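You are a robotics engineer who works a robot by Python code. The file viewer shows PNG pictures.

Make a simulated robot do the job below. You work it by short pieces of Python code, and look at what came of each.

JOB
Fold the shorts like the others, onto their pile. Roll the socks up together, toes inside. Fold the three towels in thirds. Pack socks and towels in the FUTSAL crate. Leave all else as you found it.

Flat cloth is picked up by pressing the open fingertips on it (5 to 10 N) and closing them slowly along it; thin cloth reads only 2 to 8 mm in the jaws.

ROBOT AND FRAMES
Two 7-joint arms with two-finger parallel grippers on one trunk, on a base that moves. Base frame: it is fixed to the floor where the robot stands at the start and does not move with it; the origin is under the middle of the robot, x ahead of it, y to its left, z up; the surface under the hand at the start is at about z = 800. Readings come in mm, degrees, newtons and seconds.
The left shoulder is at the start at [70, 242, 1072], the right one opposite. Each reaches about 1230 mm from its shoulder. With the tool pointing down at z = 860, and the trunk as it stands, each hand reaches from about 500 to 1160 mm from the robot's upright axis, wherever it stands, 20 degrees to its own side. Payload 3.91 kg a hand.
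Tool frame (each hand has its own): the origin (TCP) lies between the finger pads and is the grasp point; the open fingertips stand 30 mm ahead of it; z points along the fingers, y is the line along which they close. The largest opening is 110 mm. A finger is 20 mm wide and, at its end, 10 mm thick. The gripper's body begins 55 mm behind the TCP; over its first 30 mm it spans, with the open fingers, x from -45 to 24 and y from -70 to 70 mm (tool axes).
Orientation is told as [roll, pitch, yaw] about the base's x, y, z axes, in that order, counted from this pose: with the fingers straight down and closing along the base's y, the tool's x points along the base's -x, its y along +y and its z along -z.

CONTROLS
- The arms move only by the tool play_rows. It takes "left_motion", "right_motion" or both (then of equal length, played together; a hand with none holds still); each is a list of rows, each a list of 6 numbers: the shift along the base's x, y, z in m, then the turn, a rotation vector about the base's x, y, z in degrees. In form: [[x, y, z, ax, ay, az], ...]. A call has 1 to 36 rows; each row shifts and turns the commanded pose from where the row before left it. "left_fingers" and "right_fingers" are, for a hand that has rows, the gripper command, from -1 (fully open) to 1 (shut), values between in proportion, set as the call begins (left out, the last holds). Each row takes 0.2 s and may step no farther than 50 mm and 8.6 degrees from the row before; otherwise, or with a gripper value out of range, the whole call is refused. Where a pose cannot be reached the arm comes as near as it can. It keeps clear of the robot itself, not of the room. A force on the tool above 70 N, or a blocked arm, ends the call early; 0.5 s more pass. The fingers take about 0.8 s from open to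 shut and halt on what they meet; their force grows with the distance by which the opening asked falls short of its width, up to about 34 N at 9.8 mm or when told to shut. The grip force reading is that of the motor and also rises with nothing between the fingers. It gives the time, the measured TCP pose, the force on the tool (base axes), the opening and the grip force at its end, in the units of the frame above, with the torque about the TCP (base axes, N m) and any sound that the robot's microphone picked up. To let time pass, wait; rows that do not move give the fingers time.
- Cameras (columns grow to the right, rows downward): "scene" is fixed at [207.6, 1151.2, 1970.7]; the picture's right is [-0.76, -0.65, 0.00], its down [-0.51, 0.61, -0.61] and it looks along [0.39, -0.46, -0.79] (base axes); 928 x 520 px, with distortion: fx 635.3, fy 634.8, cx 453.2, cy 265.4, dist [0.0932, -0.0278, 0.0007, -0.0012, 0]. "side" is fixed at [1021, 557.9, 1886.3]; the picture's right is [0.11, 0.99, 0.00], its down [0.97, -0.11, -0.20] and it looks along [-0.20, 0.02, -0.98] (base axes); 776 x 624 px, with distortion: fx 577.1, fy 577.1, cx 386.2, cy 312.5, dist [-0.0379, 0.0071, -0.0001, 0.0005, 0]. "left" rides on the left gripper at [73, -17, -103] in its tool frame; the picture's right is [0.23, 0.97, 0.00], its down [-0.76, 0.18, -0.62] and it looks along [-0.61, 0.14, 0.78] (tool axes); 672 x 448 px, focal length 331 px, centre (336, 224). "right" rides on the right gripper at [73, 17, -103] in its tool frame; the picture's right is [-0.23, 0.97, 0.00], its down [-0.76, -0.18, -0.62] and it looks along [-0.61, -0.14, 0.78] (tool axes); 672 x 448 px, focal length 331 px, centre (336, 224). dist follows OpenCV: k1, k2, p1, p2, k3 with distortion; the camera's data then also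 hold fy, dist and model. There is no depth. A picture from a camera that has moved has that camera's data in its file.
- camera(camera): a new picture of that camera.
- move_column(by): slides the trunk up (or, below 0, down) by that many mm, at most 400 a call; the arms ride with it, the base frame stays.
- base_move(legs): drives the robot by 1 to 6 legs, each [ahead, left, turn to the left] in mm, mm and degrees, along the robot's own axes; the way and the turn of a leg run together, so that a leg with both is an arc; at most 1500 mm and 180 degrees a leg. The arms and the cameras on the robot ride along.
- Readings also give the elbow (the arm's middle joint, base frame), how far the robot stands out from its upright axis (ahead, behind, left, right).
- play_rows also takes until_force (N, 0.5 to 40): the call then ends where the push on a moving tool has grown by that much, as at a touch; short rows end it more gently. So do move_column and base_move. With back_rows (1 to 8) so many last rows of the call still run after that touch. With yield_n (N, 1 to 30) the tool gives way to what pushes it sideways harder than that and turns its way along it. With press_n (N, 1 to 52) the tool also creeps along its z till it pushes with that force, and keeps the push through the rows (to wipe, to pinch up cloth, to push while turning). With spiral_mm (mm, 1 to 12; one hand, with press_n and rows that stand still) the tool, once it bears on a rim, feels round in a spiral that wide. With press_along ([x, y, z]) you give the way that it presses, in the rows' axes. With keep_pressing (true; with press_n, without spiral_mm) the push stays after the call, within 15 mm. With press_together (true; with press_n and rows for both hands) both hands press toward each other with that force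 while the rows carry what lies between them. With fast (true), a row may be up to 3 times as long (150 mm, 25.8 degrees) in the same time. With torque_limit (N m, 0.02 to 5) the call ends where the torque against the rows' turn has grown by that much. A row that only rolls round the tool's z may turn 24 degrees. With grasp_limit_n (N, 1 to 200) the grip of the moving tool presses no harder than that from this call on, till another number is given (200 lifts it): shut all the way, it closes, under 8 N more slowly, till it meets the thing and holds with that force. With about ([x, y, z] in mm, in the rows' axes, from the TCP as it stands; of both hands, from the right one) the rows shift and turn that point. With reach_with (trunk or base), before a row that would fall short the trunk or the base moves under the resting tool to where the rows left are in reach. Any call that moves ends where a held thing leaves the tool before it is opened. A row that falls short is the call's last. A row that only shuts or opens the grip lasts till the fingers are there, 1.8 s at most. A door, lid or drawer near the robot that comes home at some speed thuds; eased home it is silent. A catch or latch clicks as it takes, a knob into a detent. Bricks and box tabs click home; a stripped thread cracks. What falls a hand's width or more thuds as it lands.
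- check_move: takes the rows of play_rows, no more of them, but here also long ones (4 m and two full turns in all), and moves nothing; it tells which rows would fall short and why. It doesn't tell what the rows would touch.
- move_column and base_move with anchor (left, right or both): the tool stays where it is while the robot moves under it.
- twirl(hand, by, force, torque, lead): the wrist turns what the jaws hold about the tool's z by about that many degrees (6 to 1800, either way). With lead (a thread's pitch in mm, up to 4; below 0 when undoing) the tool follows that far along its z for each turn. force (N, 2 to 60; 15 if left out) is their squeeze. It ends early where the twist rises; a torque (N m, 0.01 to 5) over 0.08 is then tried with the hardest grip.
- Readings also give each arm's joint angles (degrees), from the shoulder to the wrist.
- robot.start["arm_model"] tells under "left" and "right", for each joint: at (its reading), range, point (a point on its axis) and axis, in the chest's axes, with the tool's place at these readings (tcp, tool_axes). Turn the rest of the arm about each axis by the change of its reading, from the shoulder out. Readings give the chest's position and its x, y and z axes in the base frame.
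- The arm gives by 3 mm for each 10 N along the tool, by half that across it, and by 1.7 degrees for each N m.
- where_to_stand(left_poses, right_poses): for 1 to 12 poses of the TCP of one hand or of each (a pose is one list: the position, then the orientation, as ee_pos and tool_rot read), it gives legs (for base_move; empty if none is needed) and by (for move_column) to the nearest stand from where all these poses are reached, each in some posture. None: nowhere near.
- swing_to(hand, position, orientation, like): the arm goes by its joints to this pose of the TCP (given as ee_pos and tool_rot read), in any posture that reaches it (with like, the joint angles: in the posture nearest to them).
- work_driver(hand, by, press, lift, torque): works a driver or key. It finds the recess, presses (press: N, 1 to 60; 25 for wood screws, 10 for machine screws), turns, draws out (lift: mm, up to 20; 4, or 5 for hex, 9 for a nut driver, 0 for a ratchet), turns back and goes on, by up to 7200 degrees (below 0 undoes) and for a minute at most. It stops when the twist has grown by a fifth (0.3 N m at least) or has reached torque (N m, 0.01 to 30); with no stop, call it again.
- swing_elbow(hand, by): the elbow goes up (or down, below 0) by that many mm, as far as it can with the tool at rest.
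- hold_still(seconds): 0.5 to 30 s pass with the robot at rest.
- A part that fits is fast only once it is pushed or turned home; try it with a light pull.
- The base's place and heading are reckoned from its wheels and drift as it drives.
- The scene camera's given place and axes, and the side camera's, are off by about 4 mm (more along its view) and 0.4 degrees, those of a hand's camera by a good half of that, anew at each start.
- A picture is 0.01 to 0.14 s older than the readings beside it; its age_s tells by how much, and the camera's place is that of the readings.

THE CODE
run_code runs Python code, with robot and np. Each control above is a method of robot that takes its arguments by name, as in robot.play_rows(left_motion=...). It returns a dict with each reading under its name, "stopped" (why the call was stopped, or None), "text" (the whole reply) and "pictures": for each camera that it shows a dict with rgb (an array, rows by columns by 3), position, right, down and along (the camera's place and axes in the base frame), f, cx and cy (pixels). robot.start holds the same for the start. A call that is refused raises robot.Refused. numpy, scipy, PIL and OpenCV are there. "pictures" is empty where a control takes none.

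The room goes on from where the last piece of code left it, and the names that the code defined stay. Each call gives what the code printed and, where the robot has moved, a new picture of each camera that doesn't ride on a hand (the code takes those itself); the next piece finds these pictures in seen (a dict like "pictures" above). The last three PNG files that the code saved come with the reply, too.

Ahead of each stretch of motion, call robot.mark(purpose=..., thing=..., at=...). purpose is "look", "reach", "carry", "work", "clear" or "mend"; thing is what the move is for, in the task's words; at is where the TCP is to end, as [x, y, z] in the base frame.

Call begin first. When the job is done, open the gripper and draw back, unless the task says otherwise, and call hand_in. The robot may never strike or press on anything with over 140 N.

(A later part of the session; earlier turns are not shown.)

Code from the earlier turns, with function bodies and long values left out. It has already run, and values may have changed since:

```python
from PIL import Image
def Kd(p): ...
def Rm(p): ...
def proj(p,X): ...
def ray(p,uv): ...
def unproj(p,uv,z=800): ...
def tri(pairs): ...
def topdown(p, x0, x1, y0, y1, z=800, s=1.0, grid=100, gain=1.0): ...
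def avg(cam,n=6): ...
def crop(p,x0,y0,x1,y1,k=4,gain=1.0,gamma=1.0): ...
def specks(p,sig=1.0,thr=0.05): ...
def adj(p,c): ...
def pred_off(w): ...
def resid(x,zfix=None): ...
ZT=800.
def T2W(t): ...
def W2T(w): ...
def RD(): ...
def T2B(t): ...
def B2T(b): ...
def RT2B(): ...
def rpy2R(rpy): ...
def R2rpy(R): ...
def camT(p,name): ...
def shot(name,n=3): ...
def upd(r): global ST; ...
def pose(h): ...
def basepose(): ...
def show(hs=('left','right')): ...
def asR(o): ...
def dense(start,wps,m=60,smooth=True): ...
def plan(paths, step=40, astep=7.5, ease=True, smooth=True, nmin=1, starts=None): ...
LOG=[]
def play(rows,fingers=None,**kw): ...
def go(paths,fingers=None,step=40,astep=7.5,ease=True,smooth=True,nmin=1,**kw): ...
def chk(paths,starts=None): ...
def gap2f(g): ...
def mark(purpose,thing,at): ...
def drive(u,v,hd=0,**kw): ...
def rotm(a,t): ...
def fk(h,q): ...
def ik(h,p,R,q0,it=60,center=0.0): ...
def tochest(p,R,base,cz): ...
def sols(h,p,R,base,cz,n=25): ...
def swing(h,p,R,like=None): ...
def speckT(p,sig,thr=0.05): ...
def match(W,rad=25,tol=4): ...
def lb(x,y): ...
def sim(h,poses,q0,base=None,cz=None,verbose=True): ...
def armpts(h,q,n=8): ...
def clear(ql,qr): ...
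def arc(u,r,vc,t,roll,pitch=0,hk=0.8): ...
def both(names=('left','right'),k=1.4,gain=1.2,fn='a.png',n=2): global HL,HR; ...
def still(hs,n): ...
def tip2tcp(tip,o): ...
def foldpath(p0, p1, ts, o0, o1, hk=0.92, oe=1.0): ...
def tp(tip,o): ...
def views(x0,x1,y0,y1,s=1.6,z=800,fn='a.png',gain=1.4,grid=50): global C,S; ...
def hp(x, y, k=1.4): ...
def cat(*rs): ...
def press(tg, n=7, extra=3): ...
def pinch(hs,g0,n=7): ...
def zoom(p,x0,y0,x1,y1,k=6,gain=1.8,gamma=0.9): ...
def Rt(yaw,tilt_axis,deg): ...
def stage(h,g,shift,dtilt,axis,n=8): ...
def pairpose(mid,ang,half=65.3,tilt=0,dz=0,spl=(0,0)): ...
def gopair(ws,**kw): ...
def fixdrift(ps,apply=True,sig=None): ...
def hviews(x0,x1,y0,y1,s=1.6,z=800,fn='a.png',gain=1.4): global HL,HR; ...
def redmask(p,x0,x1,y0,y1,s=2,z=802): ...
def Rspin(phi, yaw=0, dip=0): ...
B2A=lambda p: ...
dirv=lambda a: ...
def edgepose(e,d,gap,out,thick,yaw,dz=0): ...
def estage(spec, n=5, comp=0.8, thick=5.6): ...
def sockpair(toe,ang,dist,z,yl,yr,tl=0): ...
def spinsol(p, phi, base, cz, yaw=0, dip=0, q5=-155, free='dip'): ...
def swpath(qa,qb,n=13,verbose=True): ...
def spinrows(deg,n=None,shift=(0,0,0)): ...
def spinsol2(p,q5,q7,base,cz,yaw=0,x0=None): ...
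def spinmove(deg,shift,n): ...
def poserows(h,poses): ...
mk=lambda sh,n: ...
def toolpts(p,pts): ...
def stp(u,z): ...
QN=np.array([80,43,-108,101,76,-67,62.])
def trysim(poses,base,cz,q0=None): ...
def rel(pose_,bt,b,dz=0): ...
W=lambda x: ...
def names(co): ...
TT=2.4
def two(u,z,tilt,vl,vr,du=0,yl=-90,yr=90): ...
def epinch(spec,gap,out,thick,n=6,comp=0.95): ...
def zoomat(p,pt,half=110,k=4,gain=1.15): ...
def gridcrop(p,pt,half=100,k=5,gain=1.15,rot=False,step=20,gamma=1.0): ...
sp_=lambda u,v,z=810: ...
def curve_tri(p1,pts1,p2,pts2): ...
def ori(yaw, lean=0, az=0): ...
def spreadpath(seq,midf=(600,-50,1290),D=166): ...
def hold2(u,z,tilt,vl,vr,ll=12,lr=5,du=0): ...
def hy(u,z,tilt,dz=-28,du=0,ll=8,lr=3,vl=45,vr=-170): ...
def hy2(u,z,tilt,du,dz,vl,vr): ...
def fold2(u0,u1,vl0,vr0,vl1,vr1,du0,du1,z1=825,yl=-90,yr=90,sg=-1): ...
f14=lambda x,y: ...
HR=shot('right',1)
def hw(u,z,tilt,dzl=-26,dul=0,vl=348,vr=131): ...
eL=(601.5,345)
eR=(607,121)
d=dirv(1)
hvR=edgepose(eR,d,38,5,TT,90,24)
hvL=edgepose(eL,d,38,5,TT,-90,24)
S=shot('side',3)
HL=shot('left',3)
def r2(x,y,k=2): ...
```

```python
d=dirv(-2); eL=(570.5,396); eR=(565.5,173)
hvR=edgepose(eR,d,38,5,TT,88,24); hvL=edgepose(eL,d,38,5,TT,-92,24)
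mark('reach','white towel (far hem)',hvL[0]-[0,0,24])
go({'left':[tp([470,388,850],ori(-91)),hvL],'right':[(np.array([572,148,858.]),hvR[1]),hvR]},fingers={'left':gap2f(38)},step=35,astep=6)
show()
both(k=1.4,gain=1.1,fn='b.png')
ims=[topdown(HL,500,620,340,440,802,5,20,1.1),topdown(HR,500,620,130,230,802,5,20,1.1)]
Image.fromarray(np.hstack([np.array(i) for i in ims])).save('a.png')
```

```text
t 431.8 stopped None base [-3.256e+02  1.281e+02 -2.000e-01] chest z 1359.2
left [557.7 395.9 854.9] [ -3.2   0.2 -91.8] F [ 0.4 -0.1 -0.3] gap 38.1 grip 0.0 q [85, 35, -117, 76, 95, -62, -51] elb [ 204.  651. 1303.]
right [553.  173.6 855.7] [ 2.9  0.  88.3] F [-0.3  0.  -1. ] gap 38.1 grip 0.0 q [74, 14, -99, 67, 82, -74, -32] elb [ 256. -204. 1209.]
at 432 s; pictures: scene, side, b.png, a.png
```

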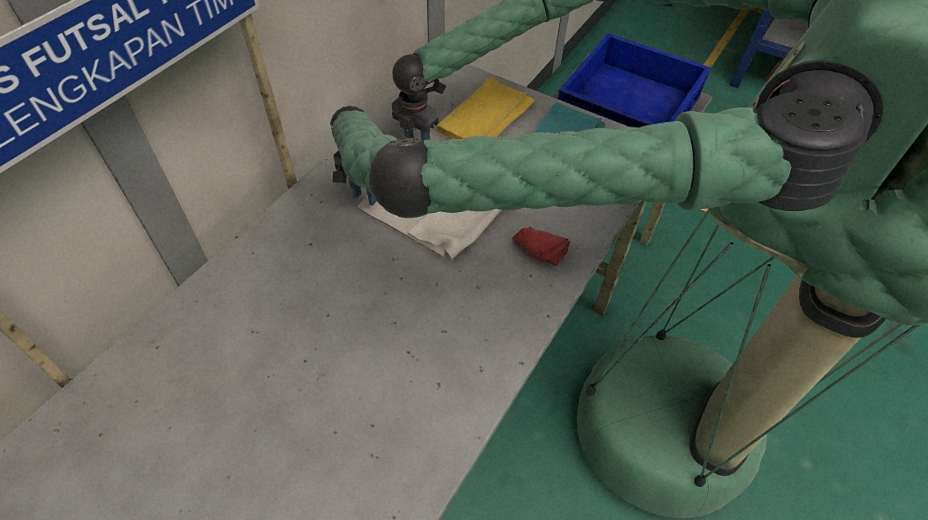

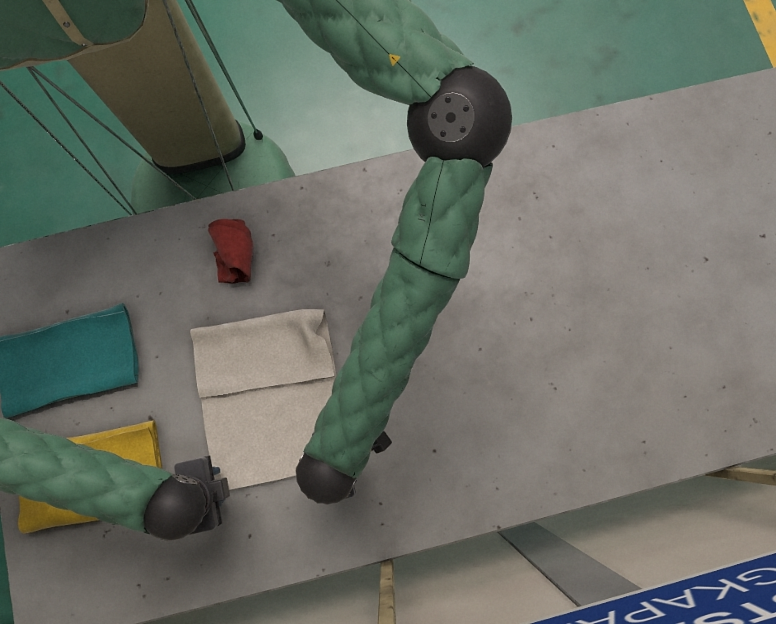

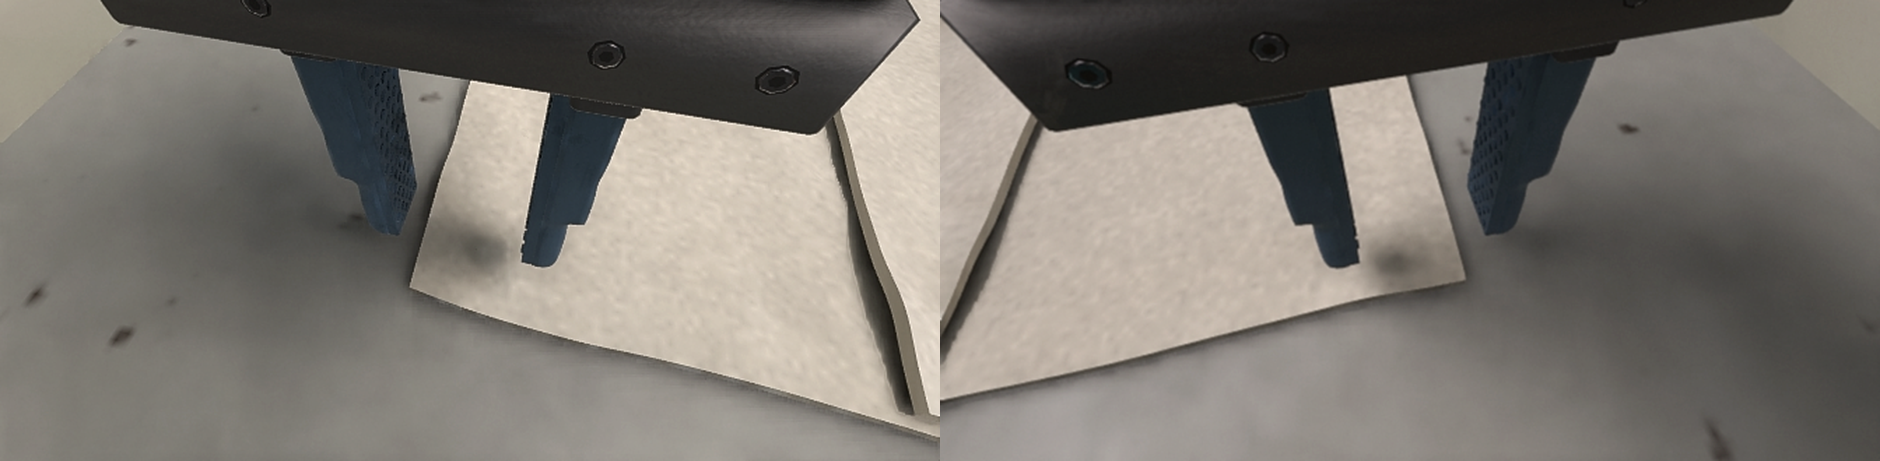

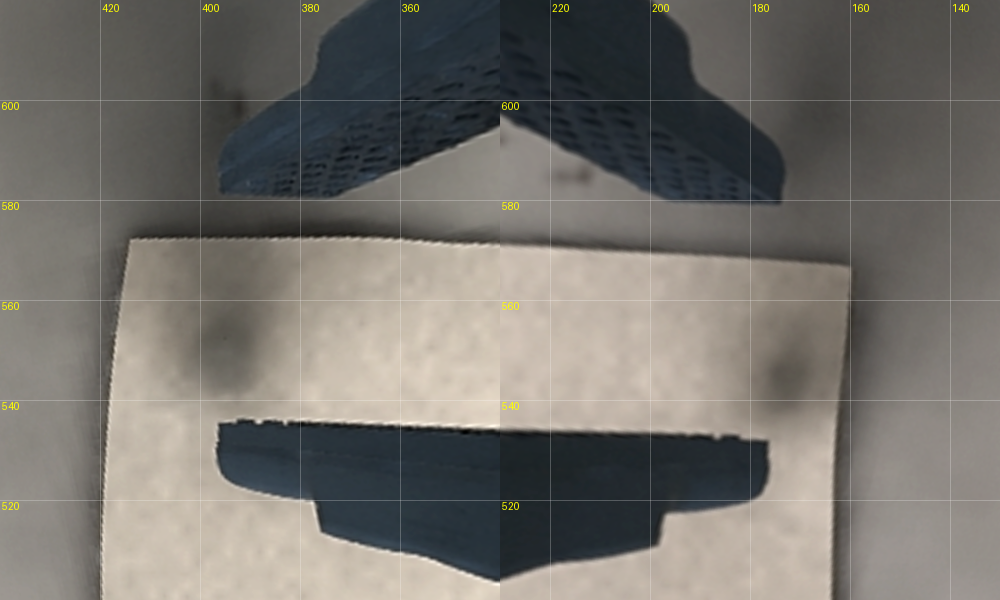

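```python
eL=(572.3,398); eR=(567.3,176)
mark('reach','white towel (far hem)',edgepose(eL,d,38,5,TT,-92,0)[0])
epinch({'left':(eL,d,-92),'right':(eR,d,88)},38,5,2.8)
both(k=1.4,gain=1.1,fn='b.png')
S=shot('side',3)
topdown(S,220,620,120,480,803,2.2,50,1.1).save('a.png')
```

```text
t 433.0 stopped None base [-3.256e+02  1.281e+02 -2.000e-01] chest z 1359.3
left [559.5 397.7 832.1] [ -3.6   0.1 -92.3] F [-1.7  0.9  8.5] gap 37.7 grip 0.0 q [83, 34, -116, 73, 95, -62, -53] elb [ 207.  643. 1284.]
right [555.3 176.7 831.8] [ 3.5  0.3 87.7] F [-0.8 -2.1  9.1] gap 38.1 grip 0.0 q [72, 12, -98, 64, 82, -74, -34] elb [ 253. -189. 1193.]
t 435.2 stopped None base [-3.256e+02  1.281e+02 -2.000e-01] chest z 1359.3
left [548.4 398.7 833.1] [ -4.4  -0.1 -92.4] F [-1.3 -0.   7.7] gap 4.1 grip 34.0 q [83, 35, -116, 75, 95, -62, -53] elb [ 202.  650. 1285.]
right [543.4 177.4 832.9] [ 4.6  0.2 87.8] F [-1.  -0.9  6.7] gap 4.1 grip 34.4 q [72, 12, -98, 65, 82, -74, -33] elb [ 252. -195. 1191.]
at 435 s; pictures: scene, side, b.png, a.png
```

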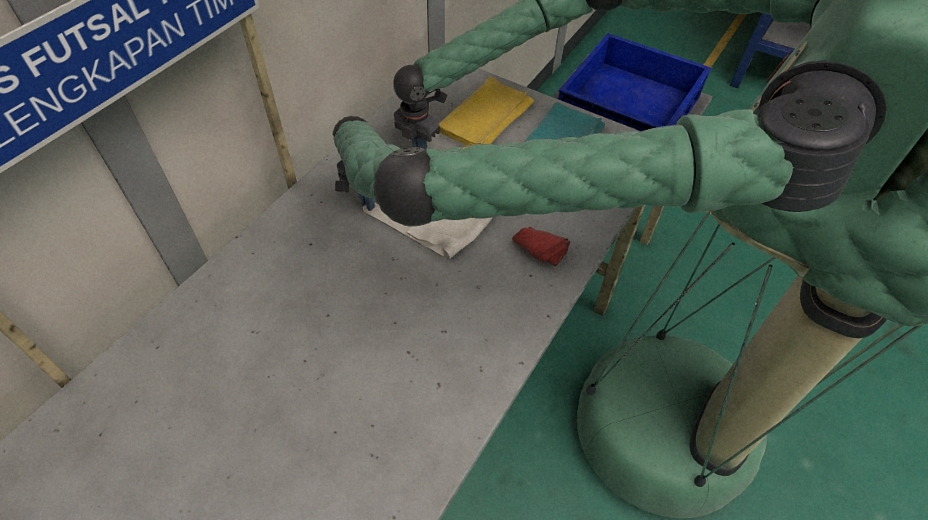

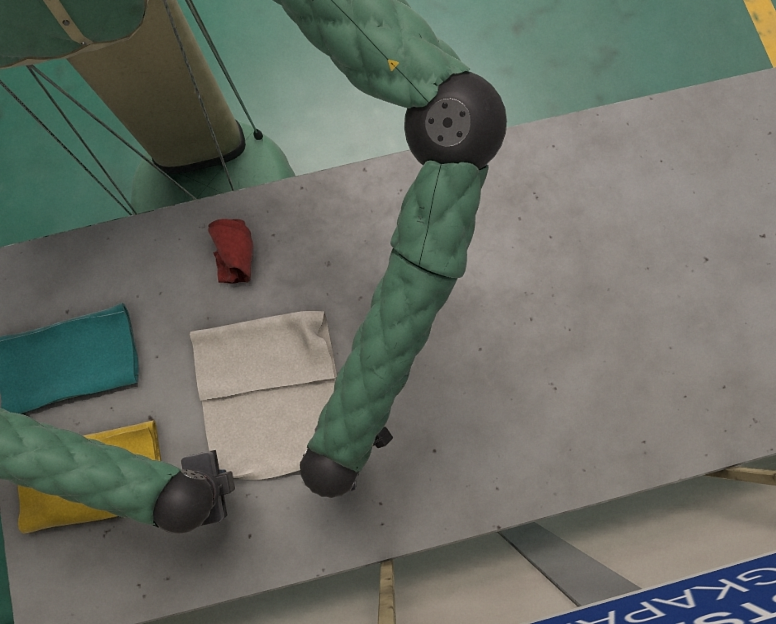

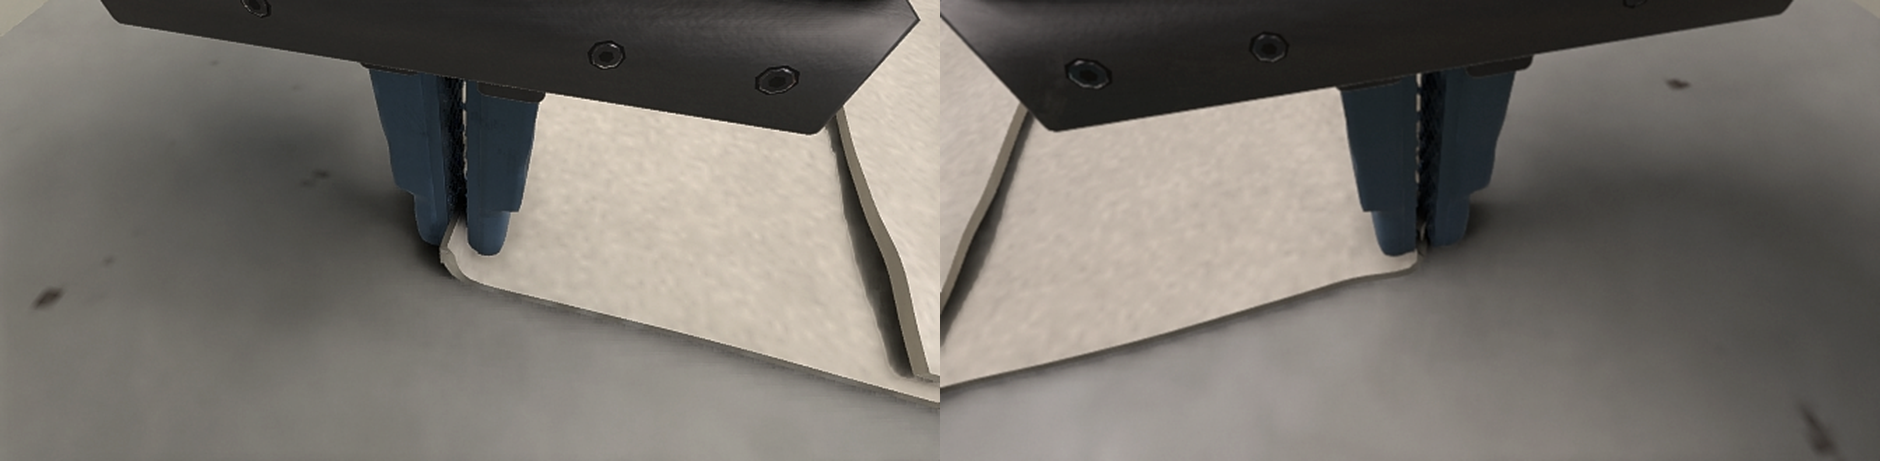

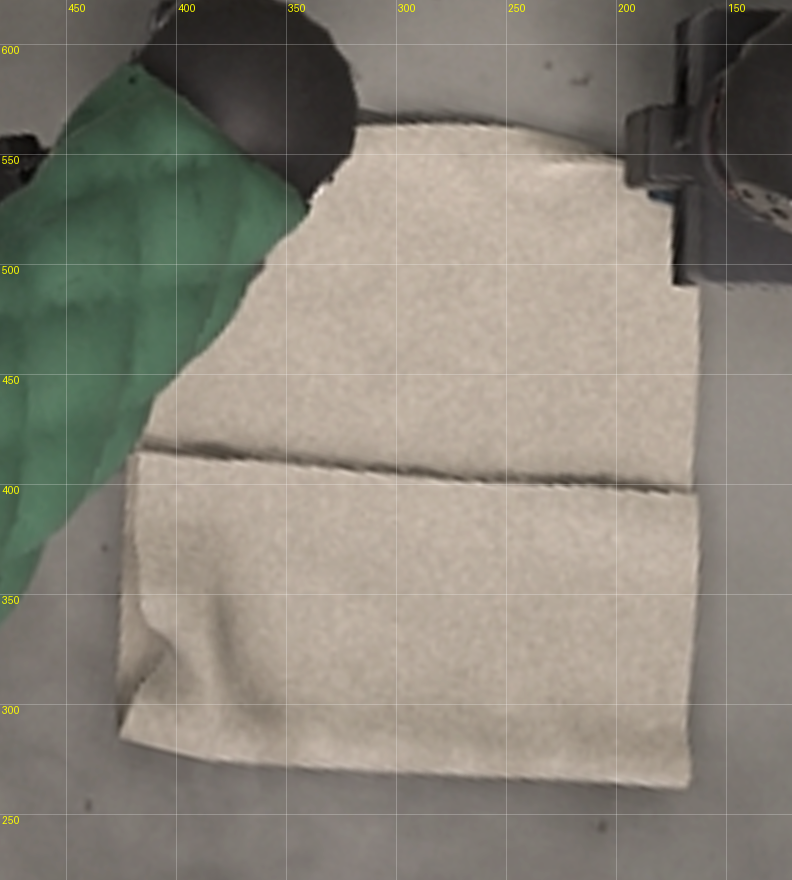

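```python
ws=fold2(543.5,303,398.7,177.4,408,187,2.5,7,z1=827,yl=-92.5,yr=87.5)
mark('work','white towel (second fold)',ws[-1][0][0])
gopair(ws,step=28,astep=6)
show()
both(k=1.4,gain=1.1,fn='b.png')
S=shot('side',3)
topdown(S,220,620,120,480,803,2.2,50,1.1).save('a.png')
```

```text
t 439.1 stopped None base [-3.256e+02  1.281e+02 -2.000e-01] chest z 1359.4
left [288.9 408.7 847. ] [ 42.    1.5 -91.3] F [ 0.2 -0.   0.4] gap 4.1 grip 33.6 q [75, 58, -122, 125, 5, -62, 12] elb [  40.  814. 1259.]
right [276.7 186.6 845.8] [-42.1  -1.5  88.2] F [-1.8  0.2 -0.7] gap 3.7 grip 34.1 q [70, 21, -115, 116, 17, -86, 25] elb [ 224. -276. 1169.]
at 439 s; pictures: scene, side, b.png, a.png
```

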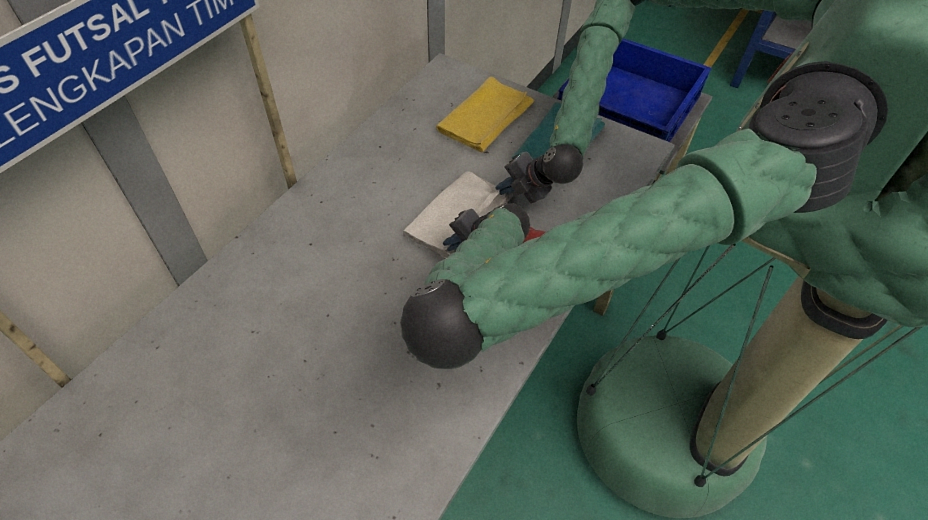

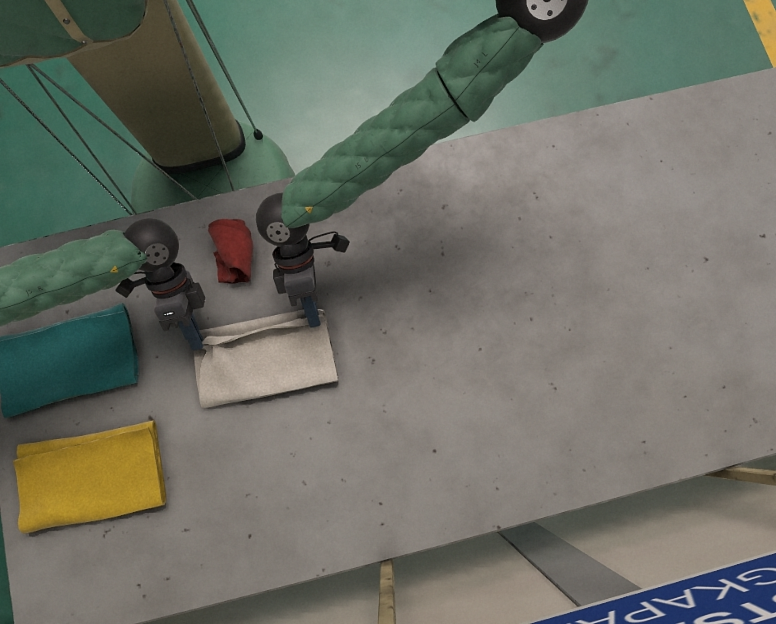

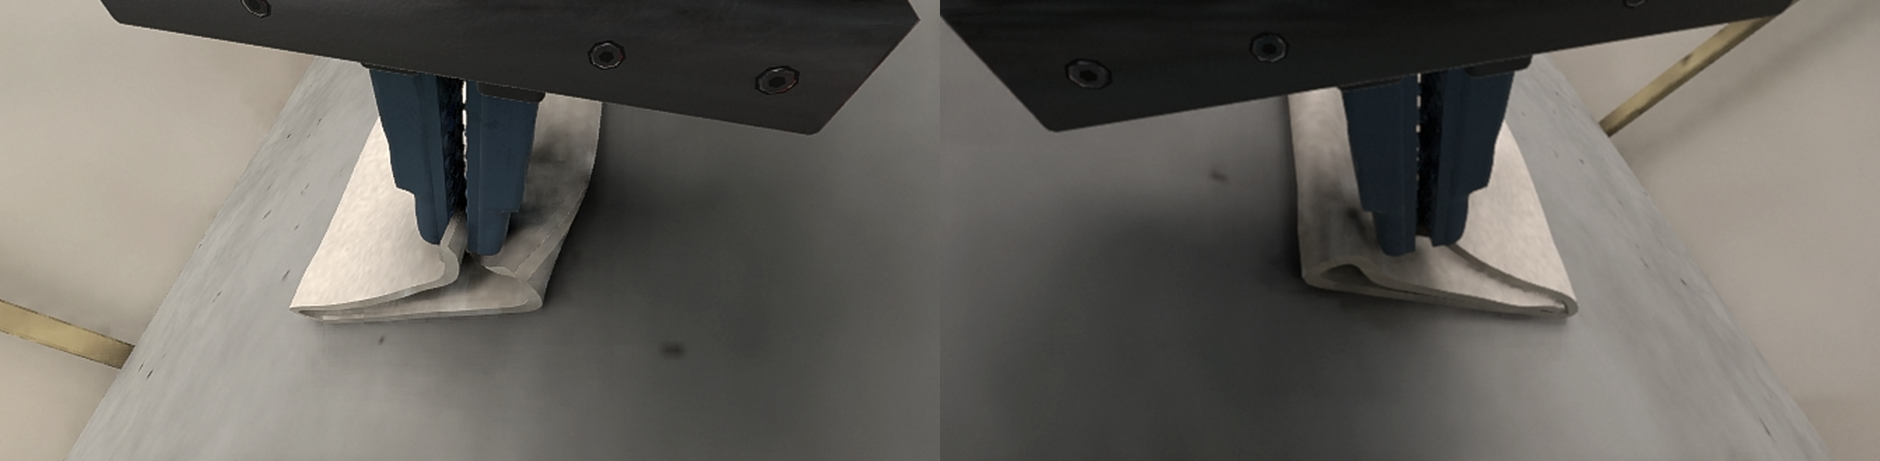

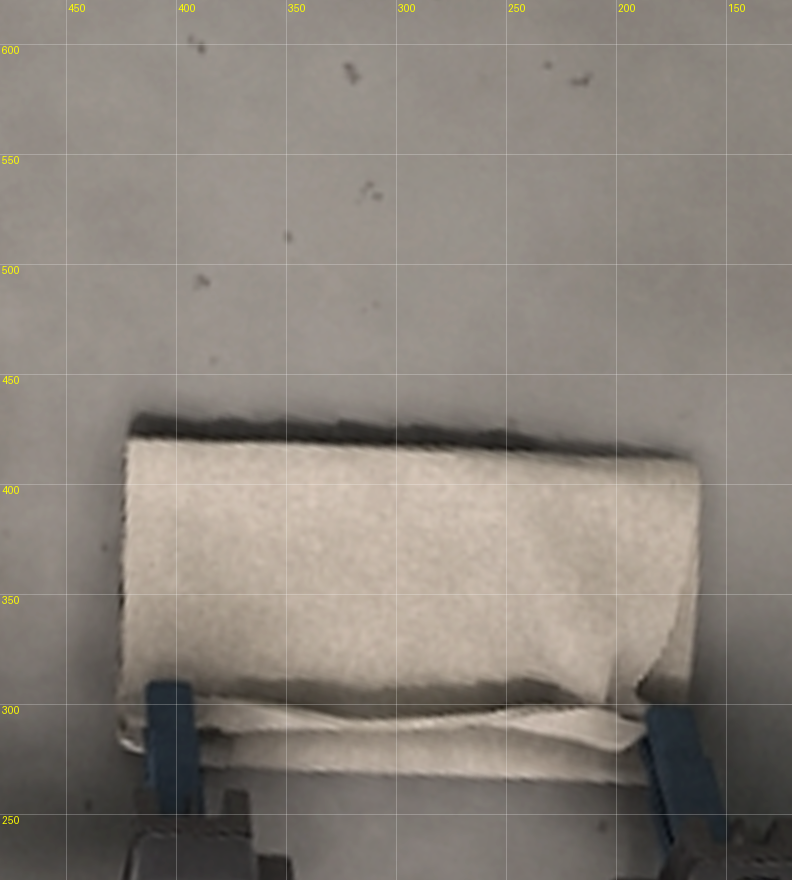

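```python
HR=shot('right',4); HL=shot('left',4)
a=np.hstack([np.array(crop(HL,270,70,480,220,4,1.4).rotate(180)),np.array(crop(HR,200,70,430,220,4,1.4).rotate(180))])
Image.fromarray(a).save('b.png')
gridcrop(S,(310,220,815),45,10,1.1,True).save('a.png')
SC=shot('scene',4)
gridcrop(SC,(340,290,815),70,7,1.2,False).save('c.png')
```

```text
at 439 s; pictures: b.png, a.png, c.png
```

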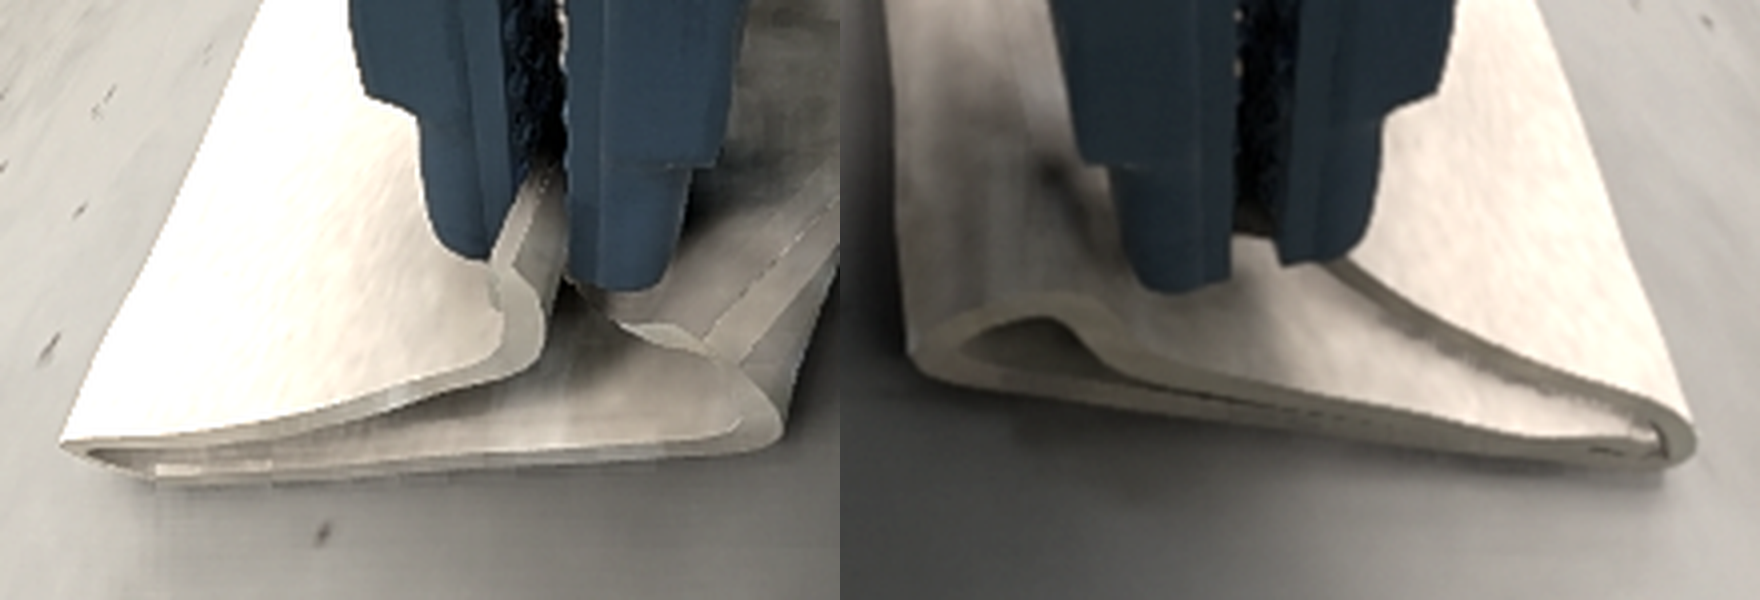

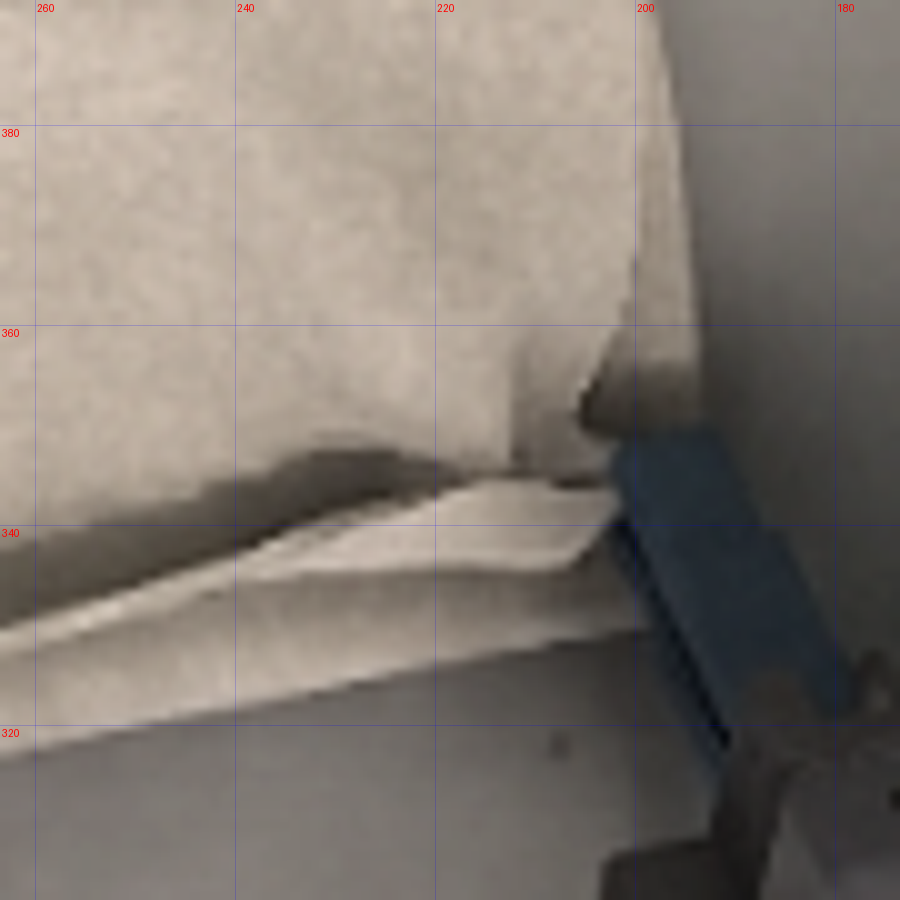

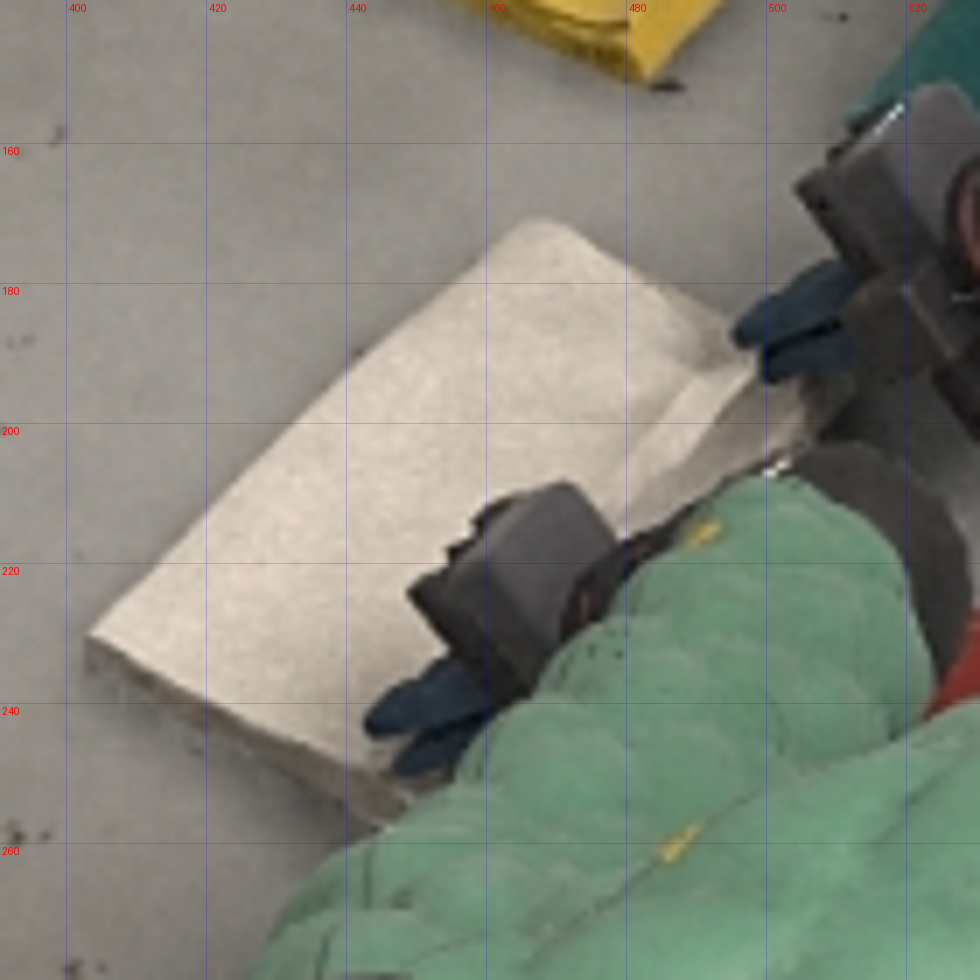

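```python
w=two(297,826,-44,409,168,8,-92.5,87.5)
mark('work','white towel (straighten the hem)',w[1][0])
gopair([w],step=8)
show()
HR=shot('right',4); HL=shot('left',4)
a=np.hstack([np.array(crop(HL,270,70,480,220,4,1.2).rotate(180)),np.array(crop(HR,200,70,430,220,4,1.3).rotate(180))])
Image.fromarray(a).save('b.png')
S=shot('side',3)
topdown(S,220,460,120,480,810,3,50,1.1).save('a.png')
```

```text
t 440.4 stopped None base [-3.255e+02  1.281e+02 -2.000e-01] chest z 1359.4
left [283.2 406.7 847.4] [ 44.1   1.5 -92.3] F [-0.7 -7.3  0.3] gap 4.1 grip 33.7 q [74, 59, -121, 125, 2, -62, 12] elb [  34.  816. 1254.]
right [267.3 169.5 847.7] [-43.8  -2.3  88.6] F [-1.   7.2 -0.3] gap 3.7 grip 33.9 q [70, 23, -116, 118, 13, -86, 26] elb [ 216. -294. 1168.]
at 440 s; pictures: scene, side, b.png, a.png
```

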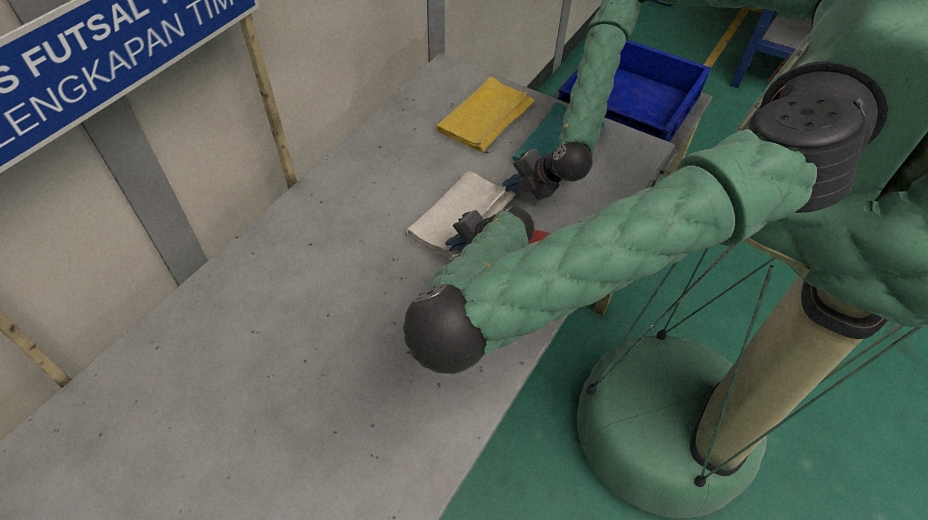

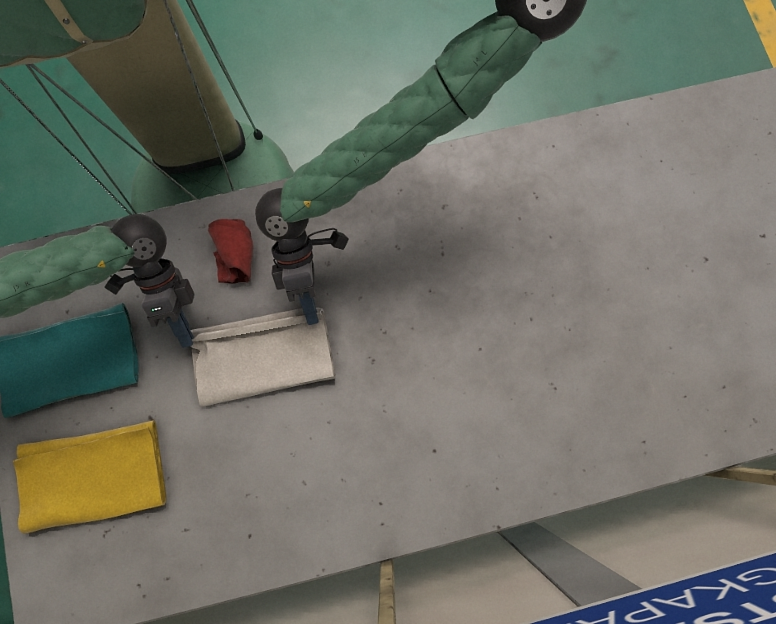

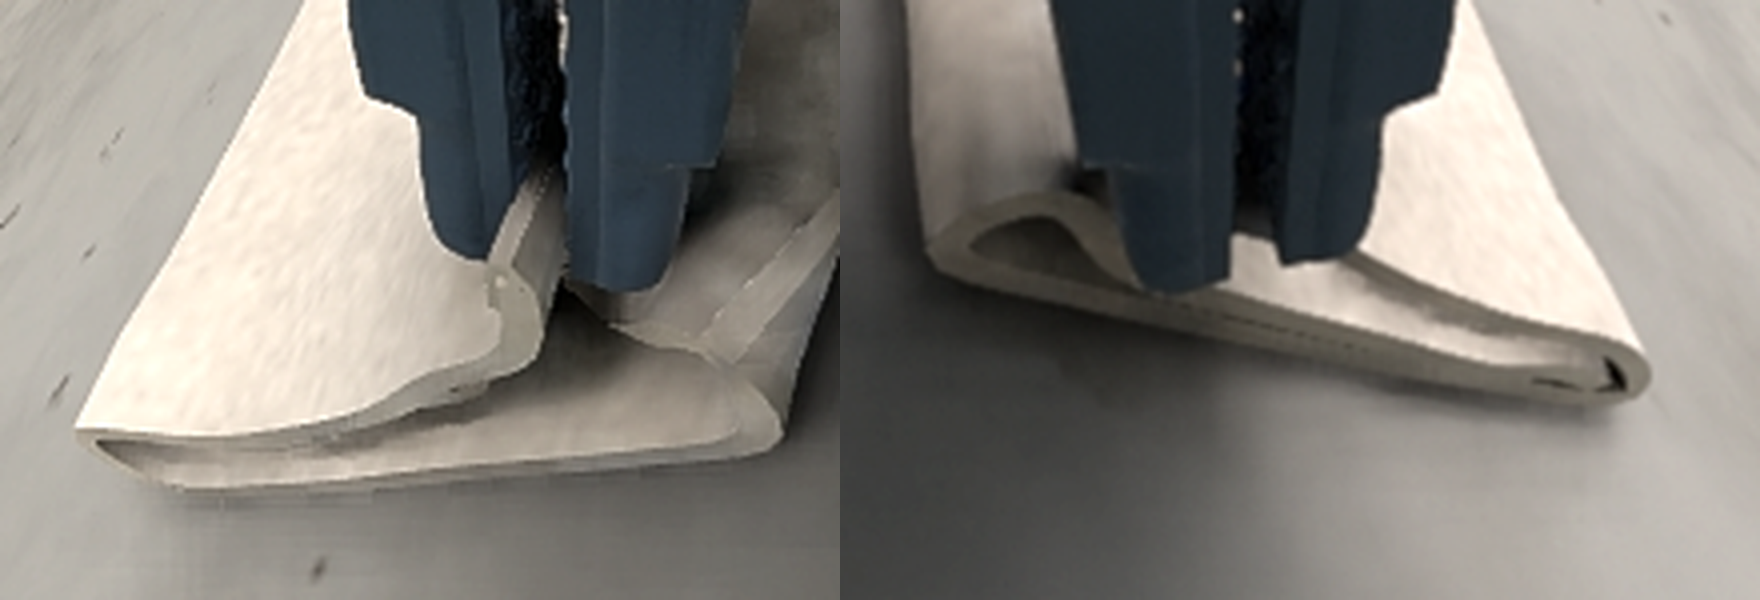

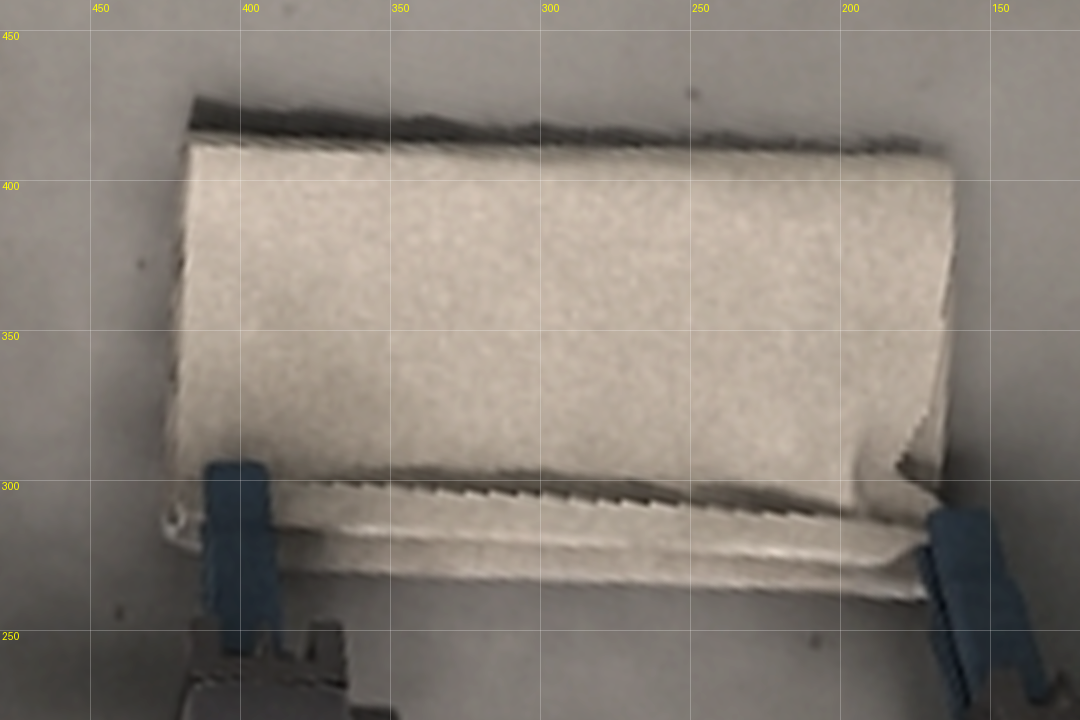

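```python
u1=297
ws=[two(u1-1,830,-44,407,173,8,-92.5,87.5),two(u1-7,838,-44,407,171,8,-92.5,87.5),two(u1-18,849,-40,407,169,8,-92.5,87.5),two(u1-36,868,-33,407,168,8,-92.5,87.5)]
mark('clear','white towel',ws[-1][0][0])
rows={'left':poserows('left',[w[0] for w in ws]),'right':poserows('right',[w[1] for w in ws])}
play(rows,{'left':gap2f(38),'right':gap2f(38)})
show()
both(k=1.4,gain=1.1,fn='b.png')
S=shot('side',3)
topdown(S,220,460,120,480,810,3,50,1.1).save('a.png')
```

```text
t 441.8 stopped None base [-3.256e+02  1.281e+02 -2.000e-01] chest z 1359.6
left [253.8 409.2 893.5] [ 33.1   1.7 -91.9] F [ 0.2 -0.   0.3] gap 38.1 grip 0.1 q [81, 61, -122, 131, 20, -63, 4] elb [  24.  831. 1295.]
right [236.9 166.8 893.7] [-33.4  -1.   87.5] F [-1.5  0.2 -0.6] gap 37.7 grip 0.1 q [72, 24, -111, 123, 28, -88, 23] elb [ 222. -305. 1193.]
at 442 s; pictures: scene, side, b.png, a.png
```

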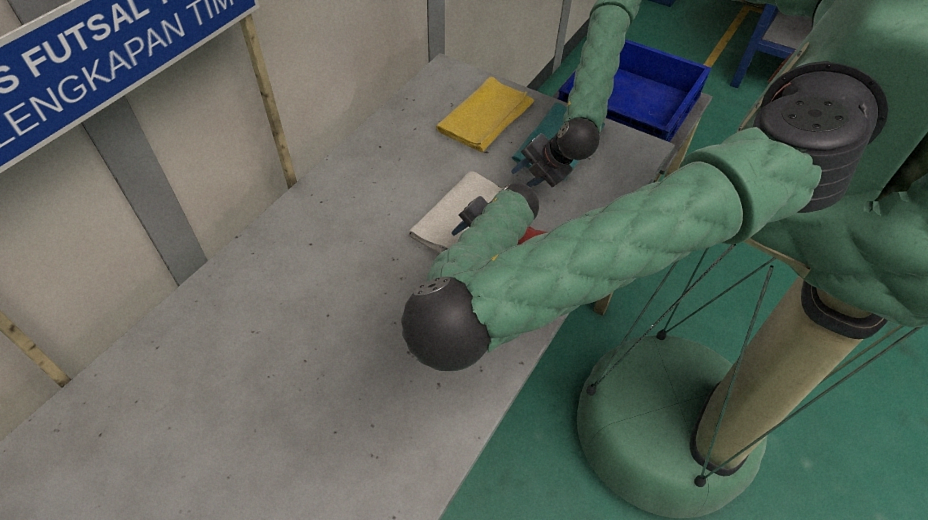

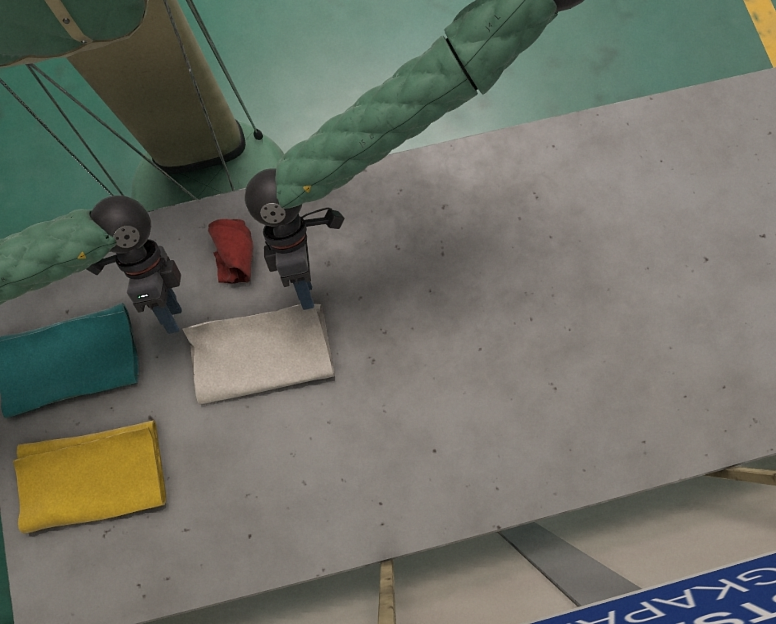

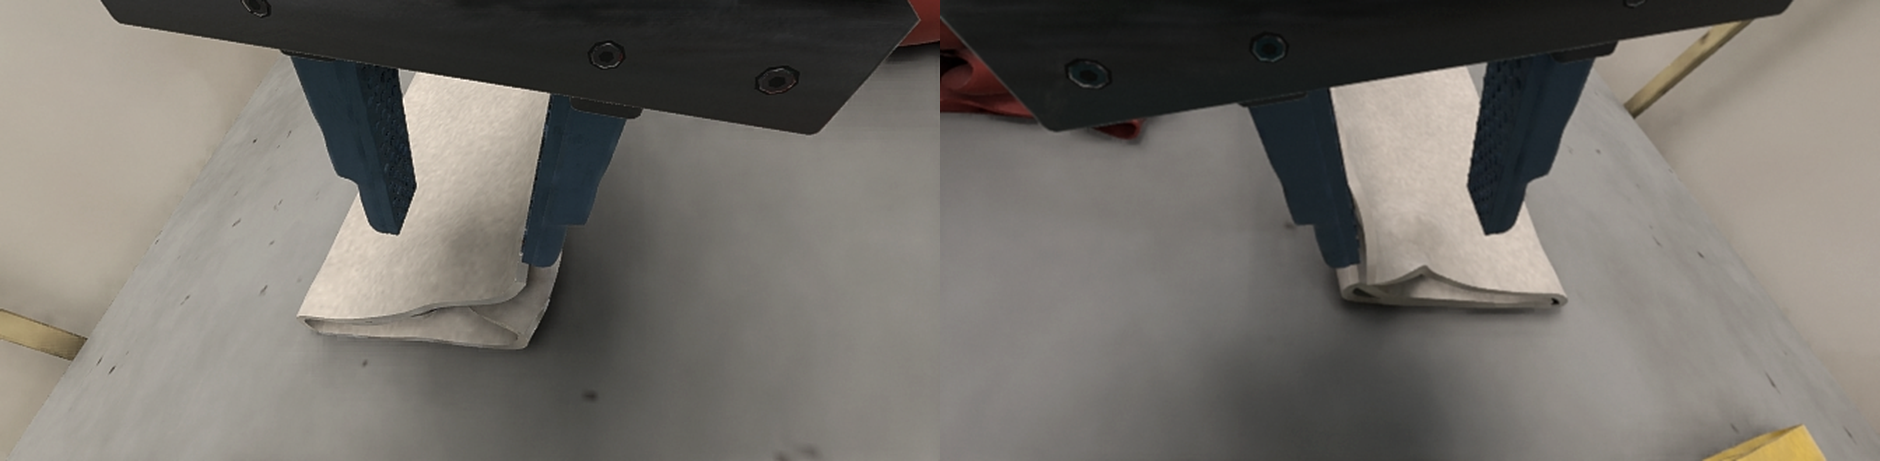

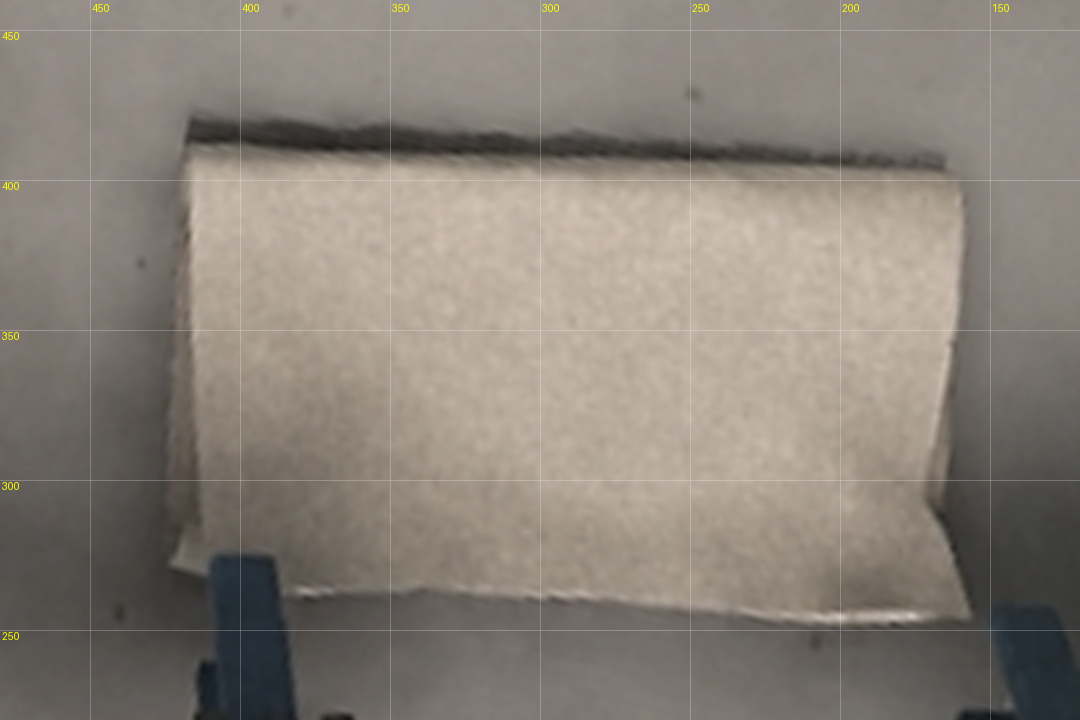

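```python
print(QN, ZT)
HL=shot('left',4); HR=shot('right',4); SC=shot('scene',6)
Image.fromarray(np.hstack([np.array(crop(HL,0,0,672,448,1.4,1.1).rotate(180)),np.array(crop(HR,0,0,672,448,1.4,1.1).rotate(180))])).save('b.png')
gridcrop(SC,(200,-440,780),95,6,1.5,False,gamma=0.8).save('a.png')
```

```text
[  80.   43. -108.  101.   76.  -67.   62.] 800.0
at 442 s; pictures: b.png, a.png
```

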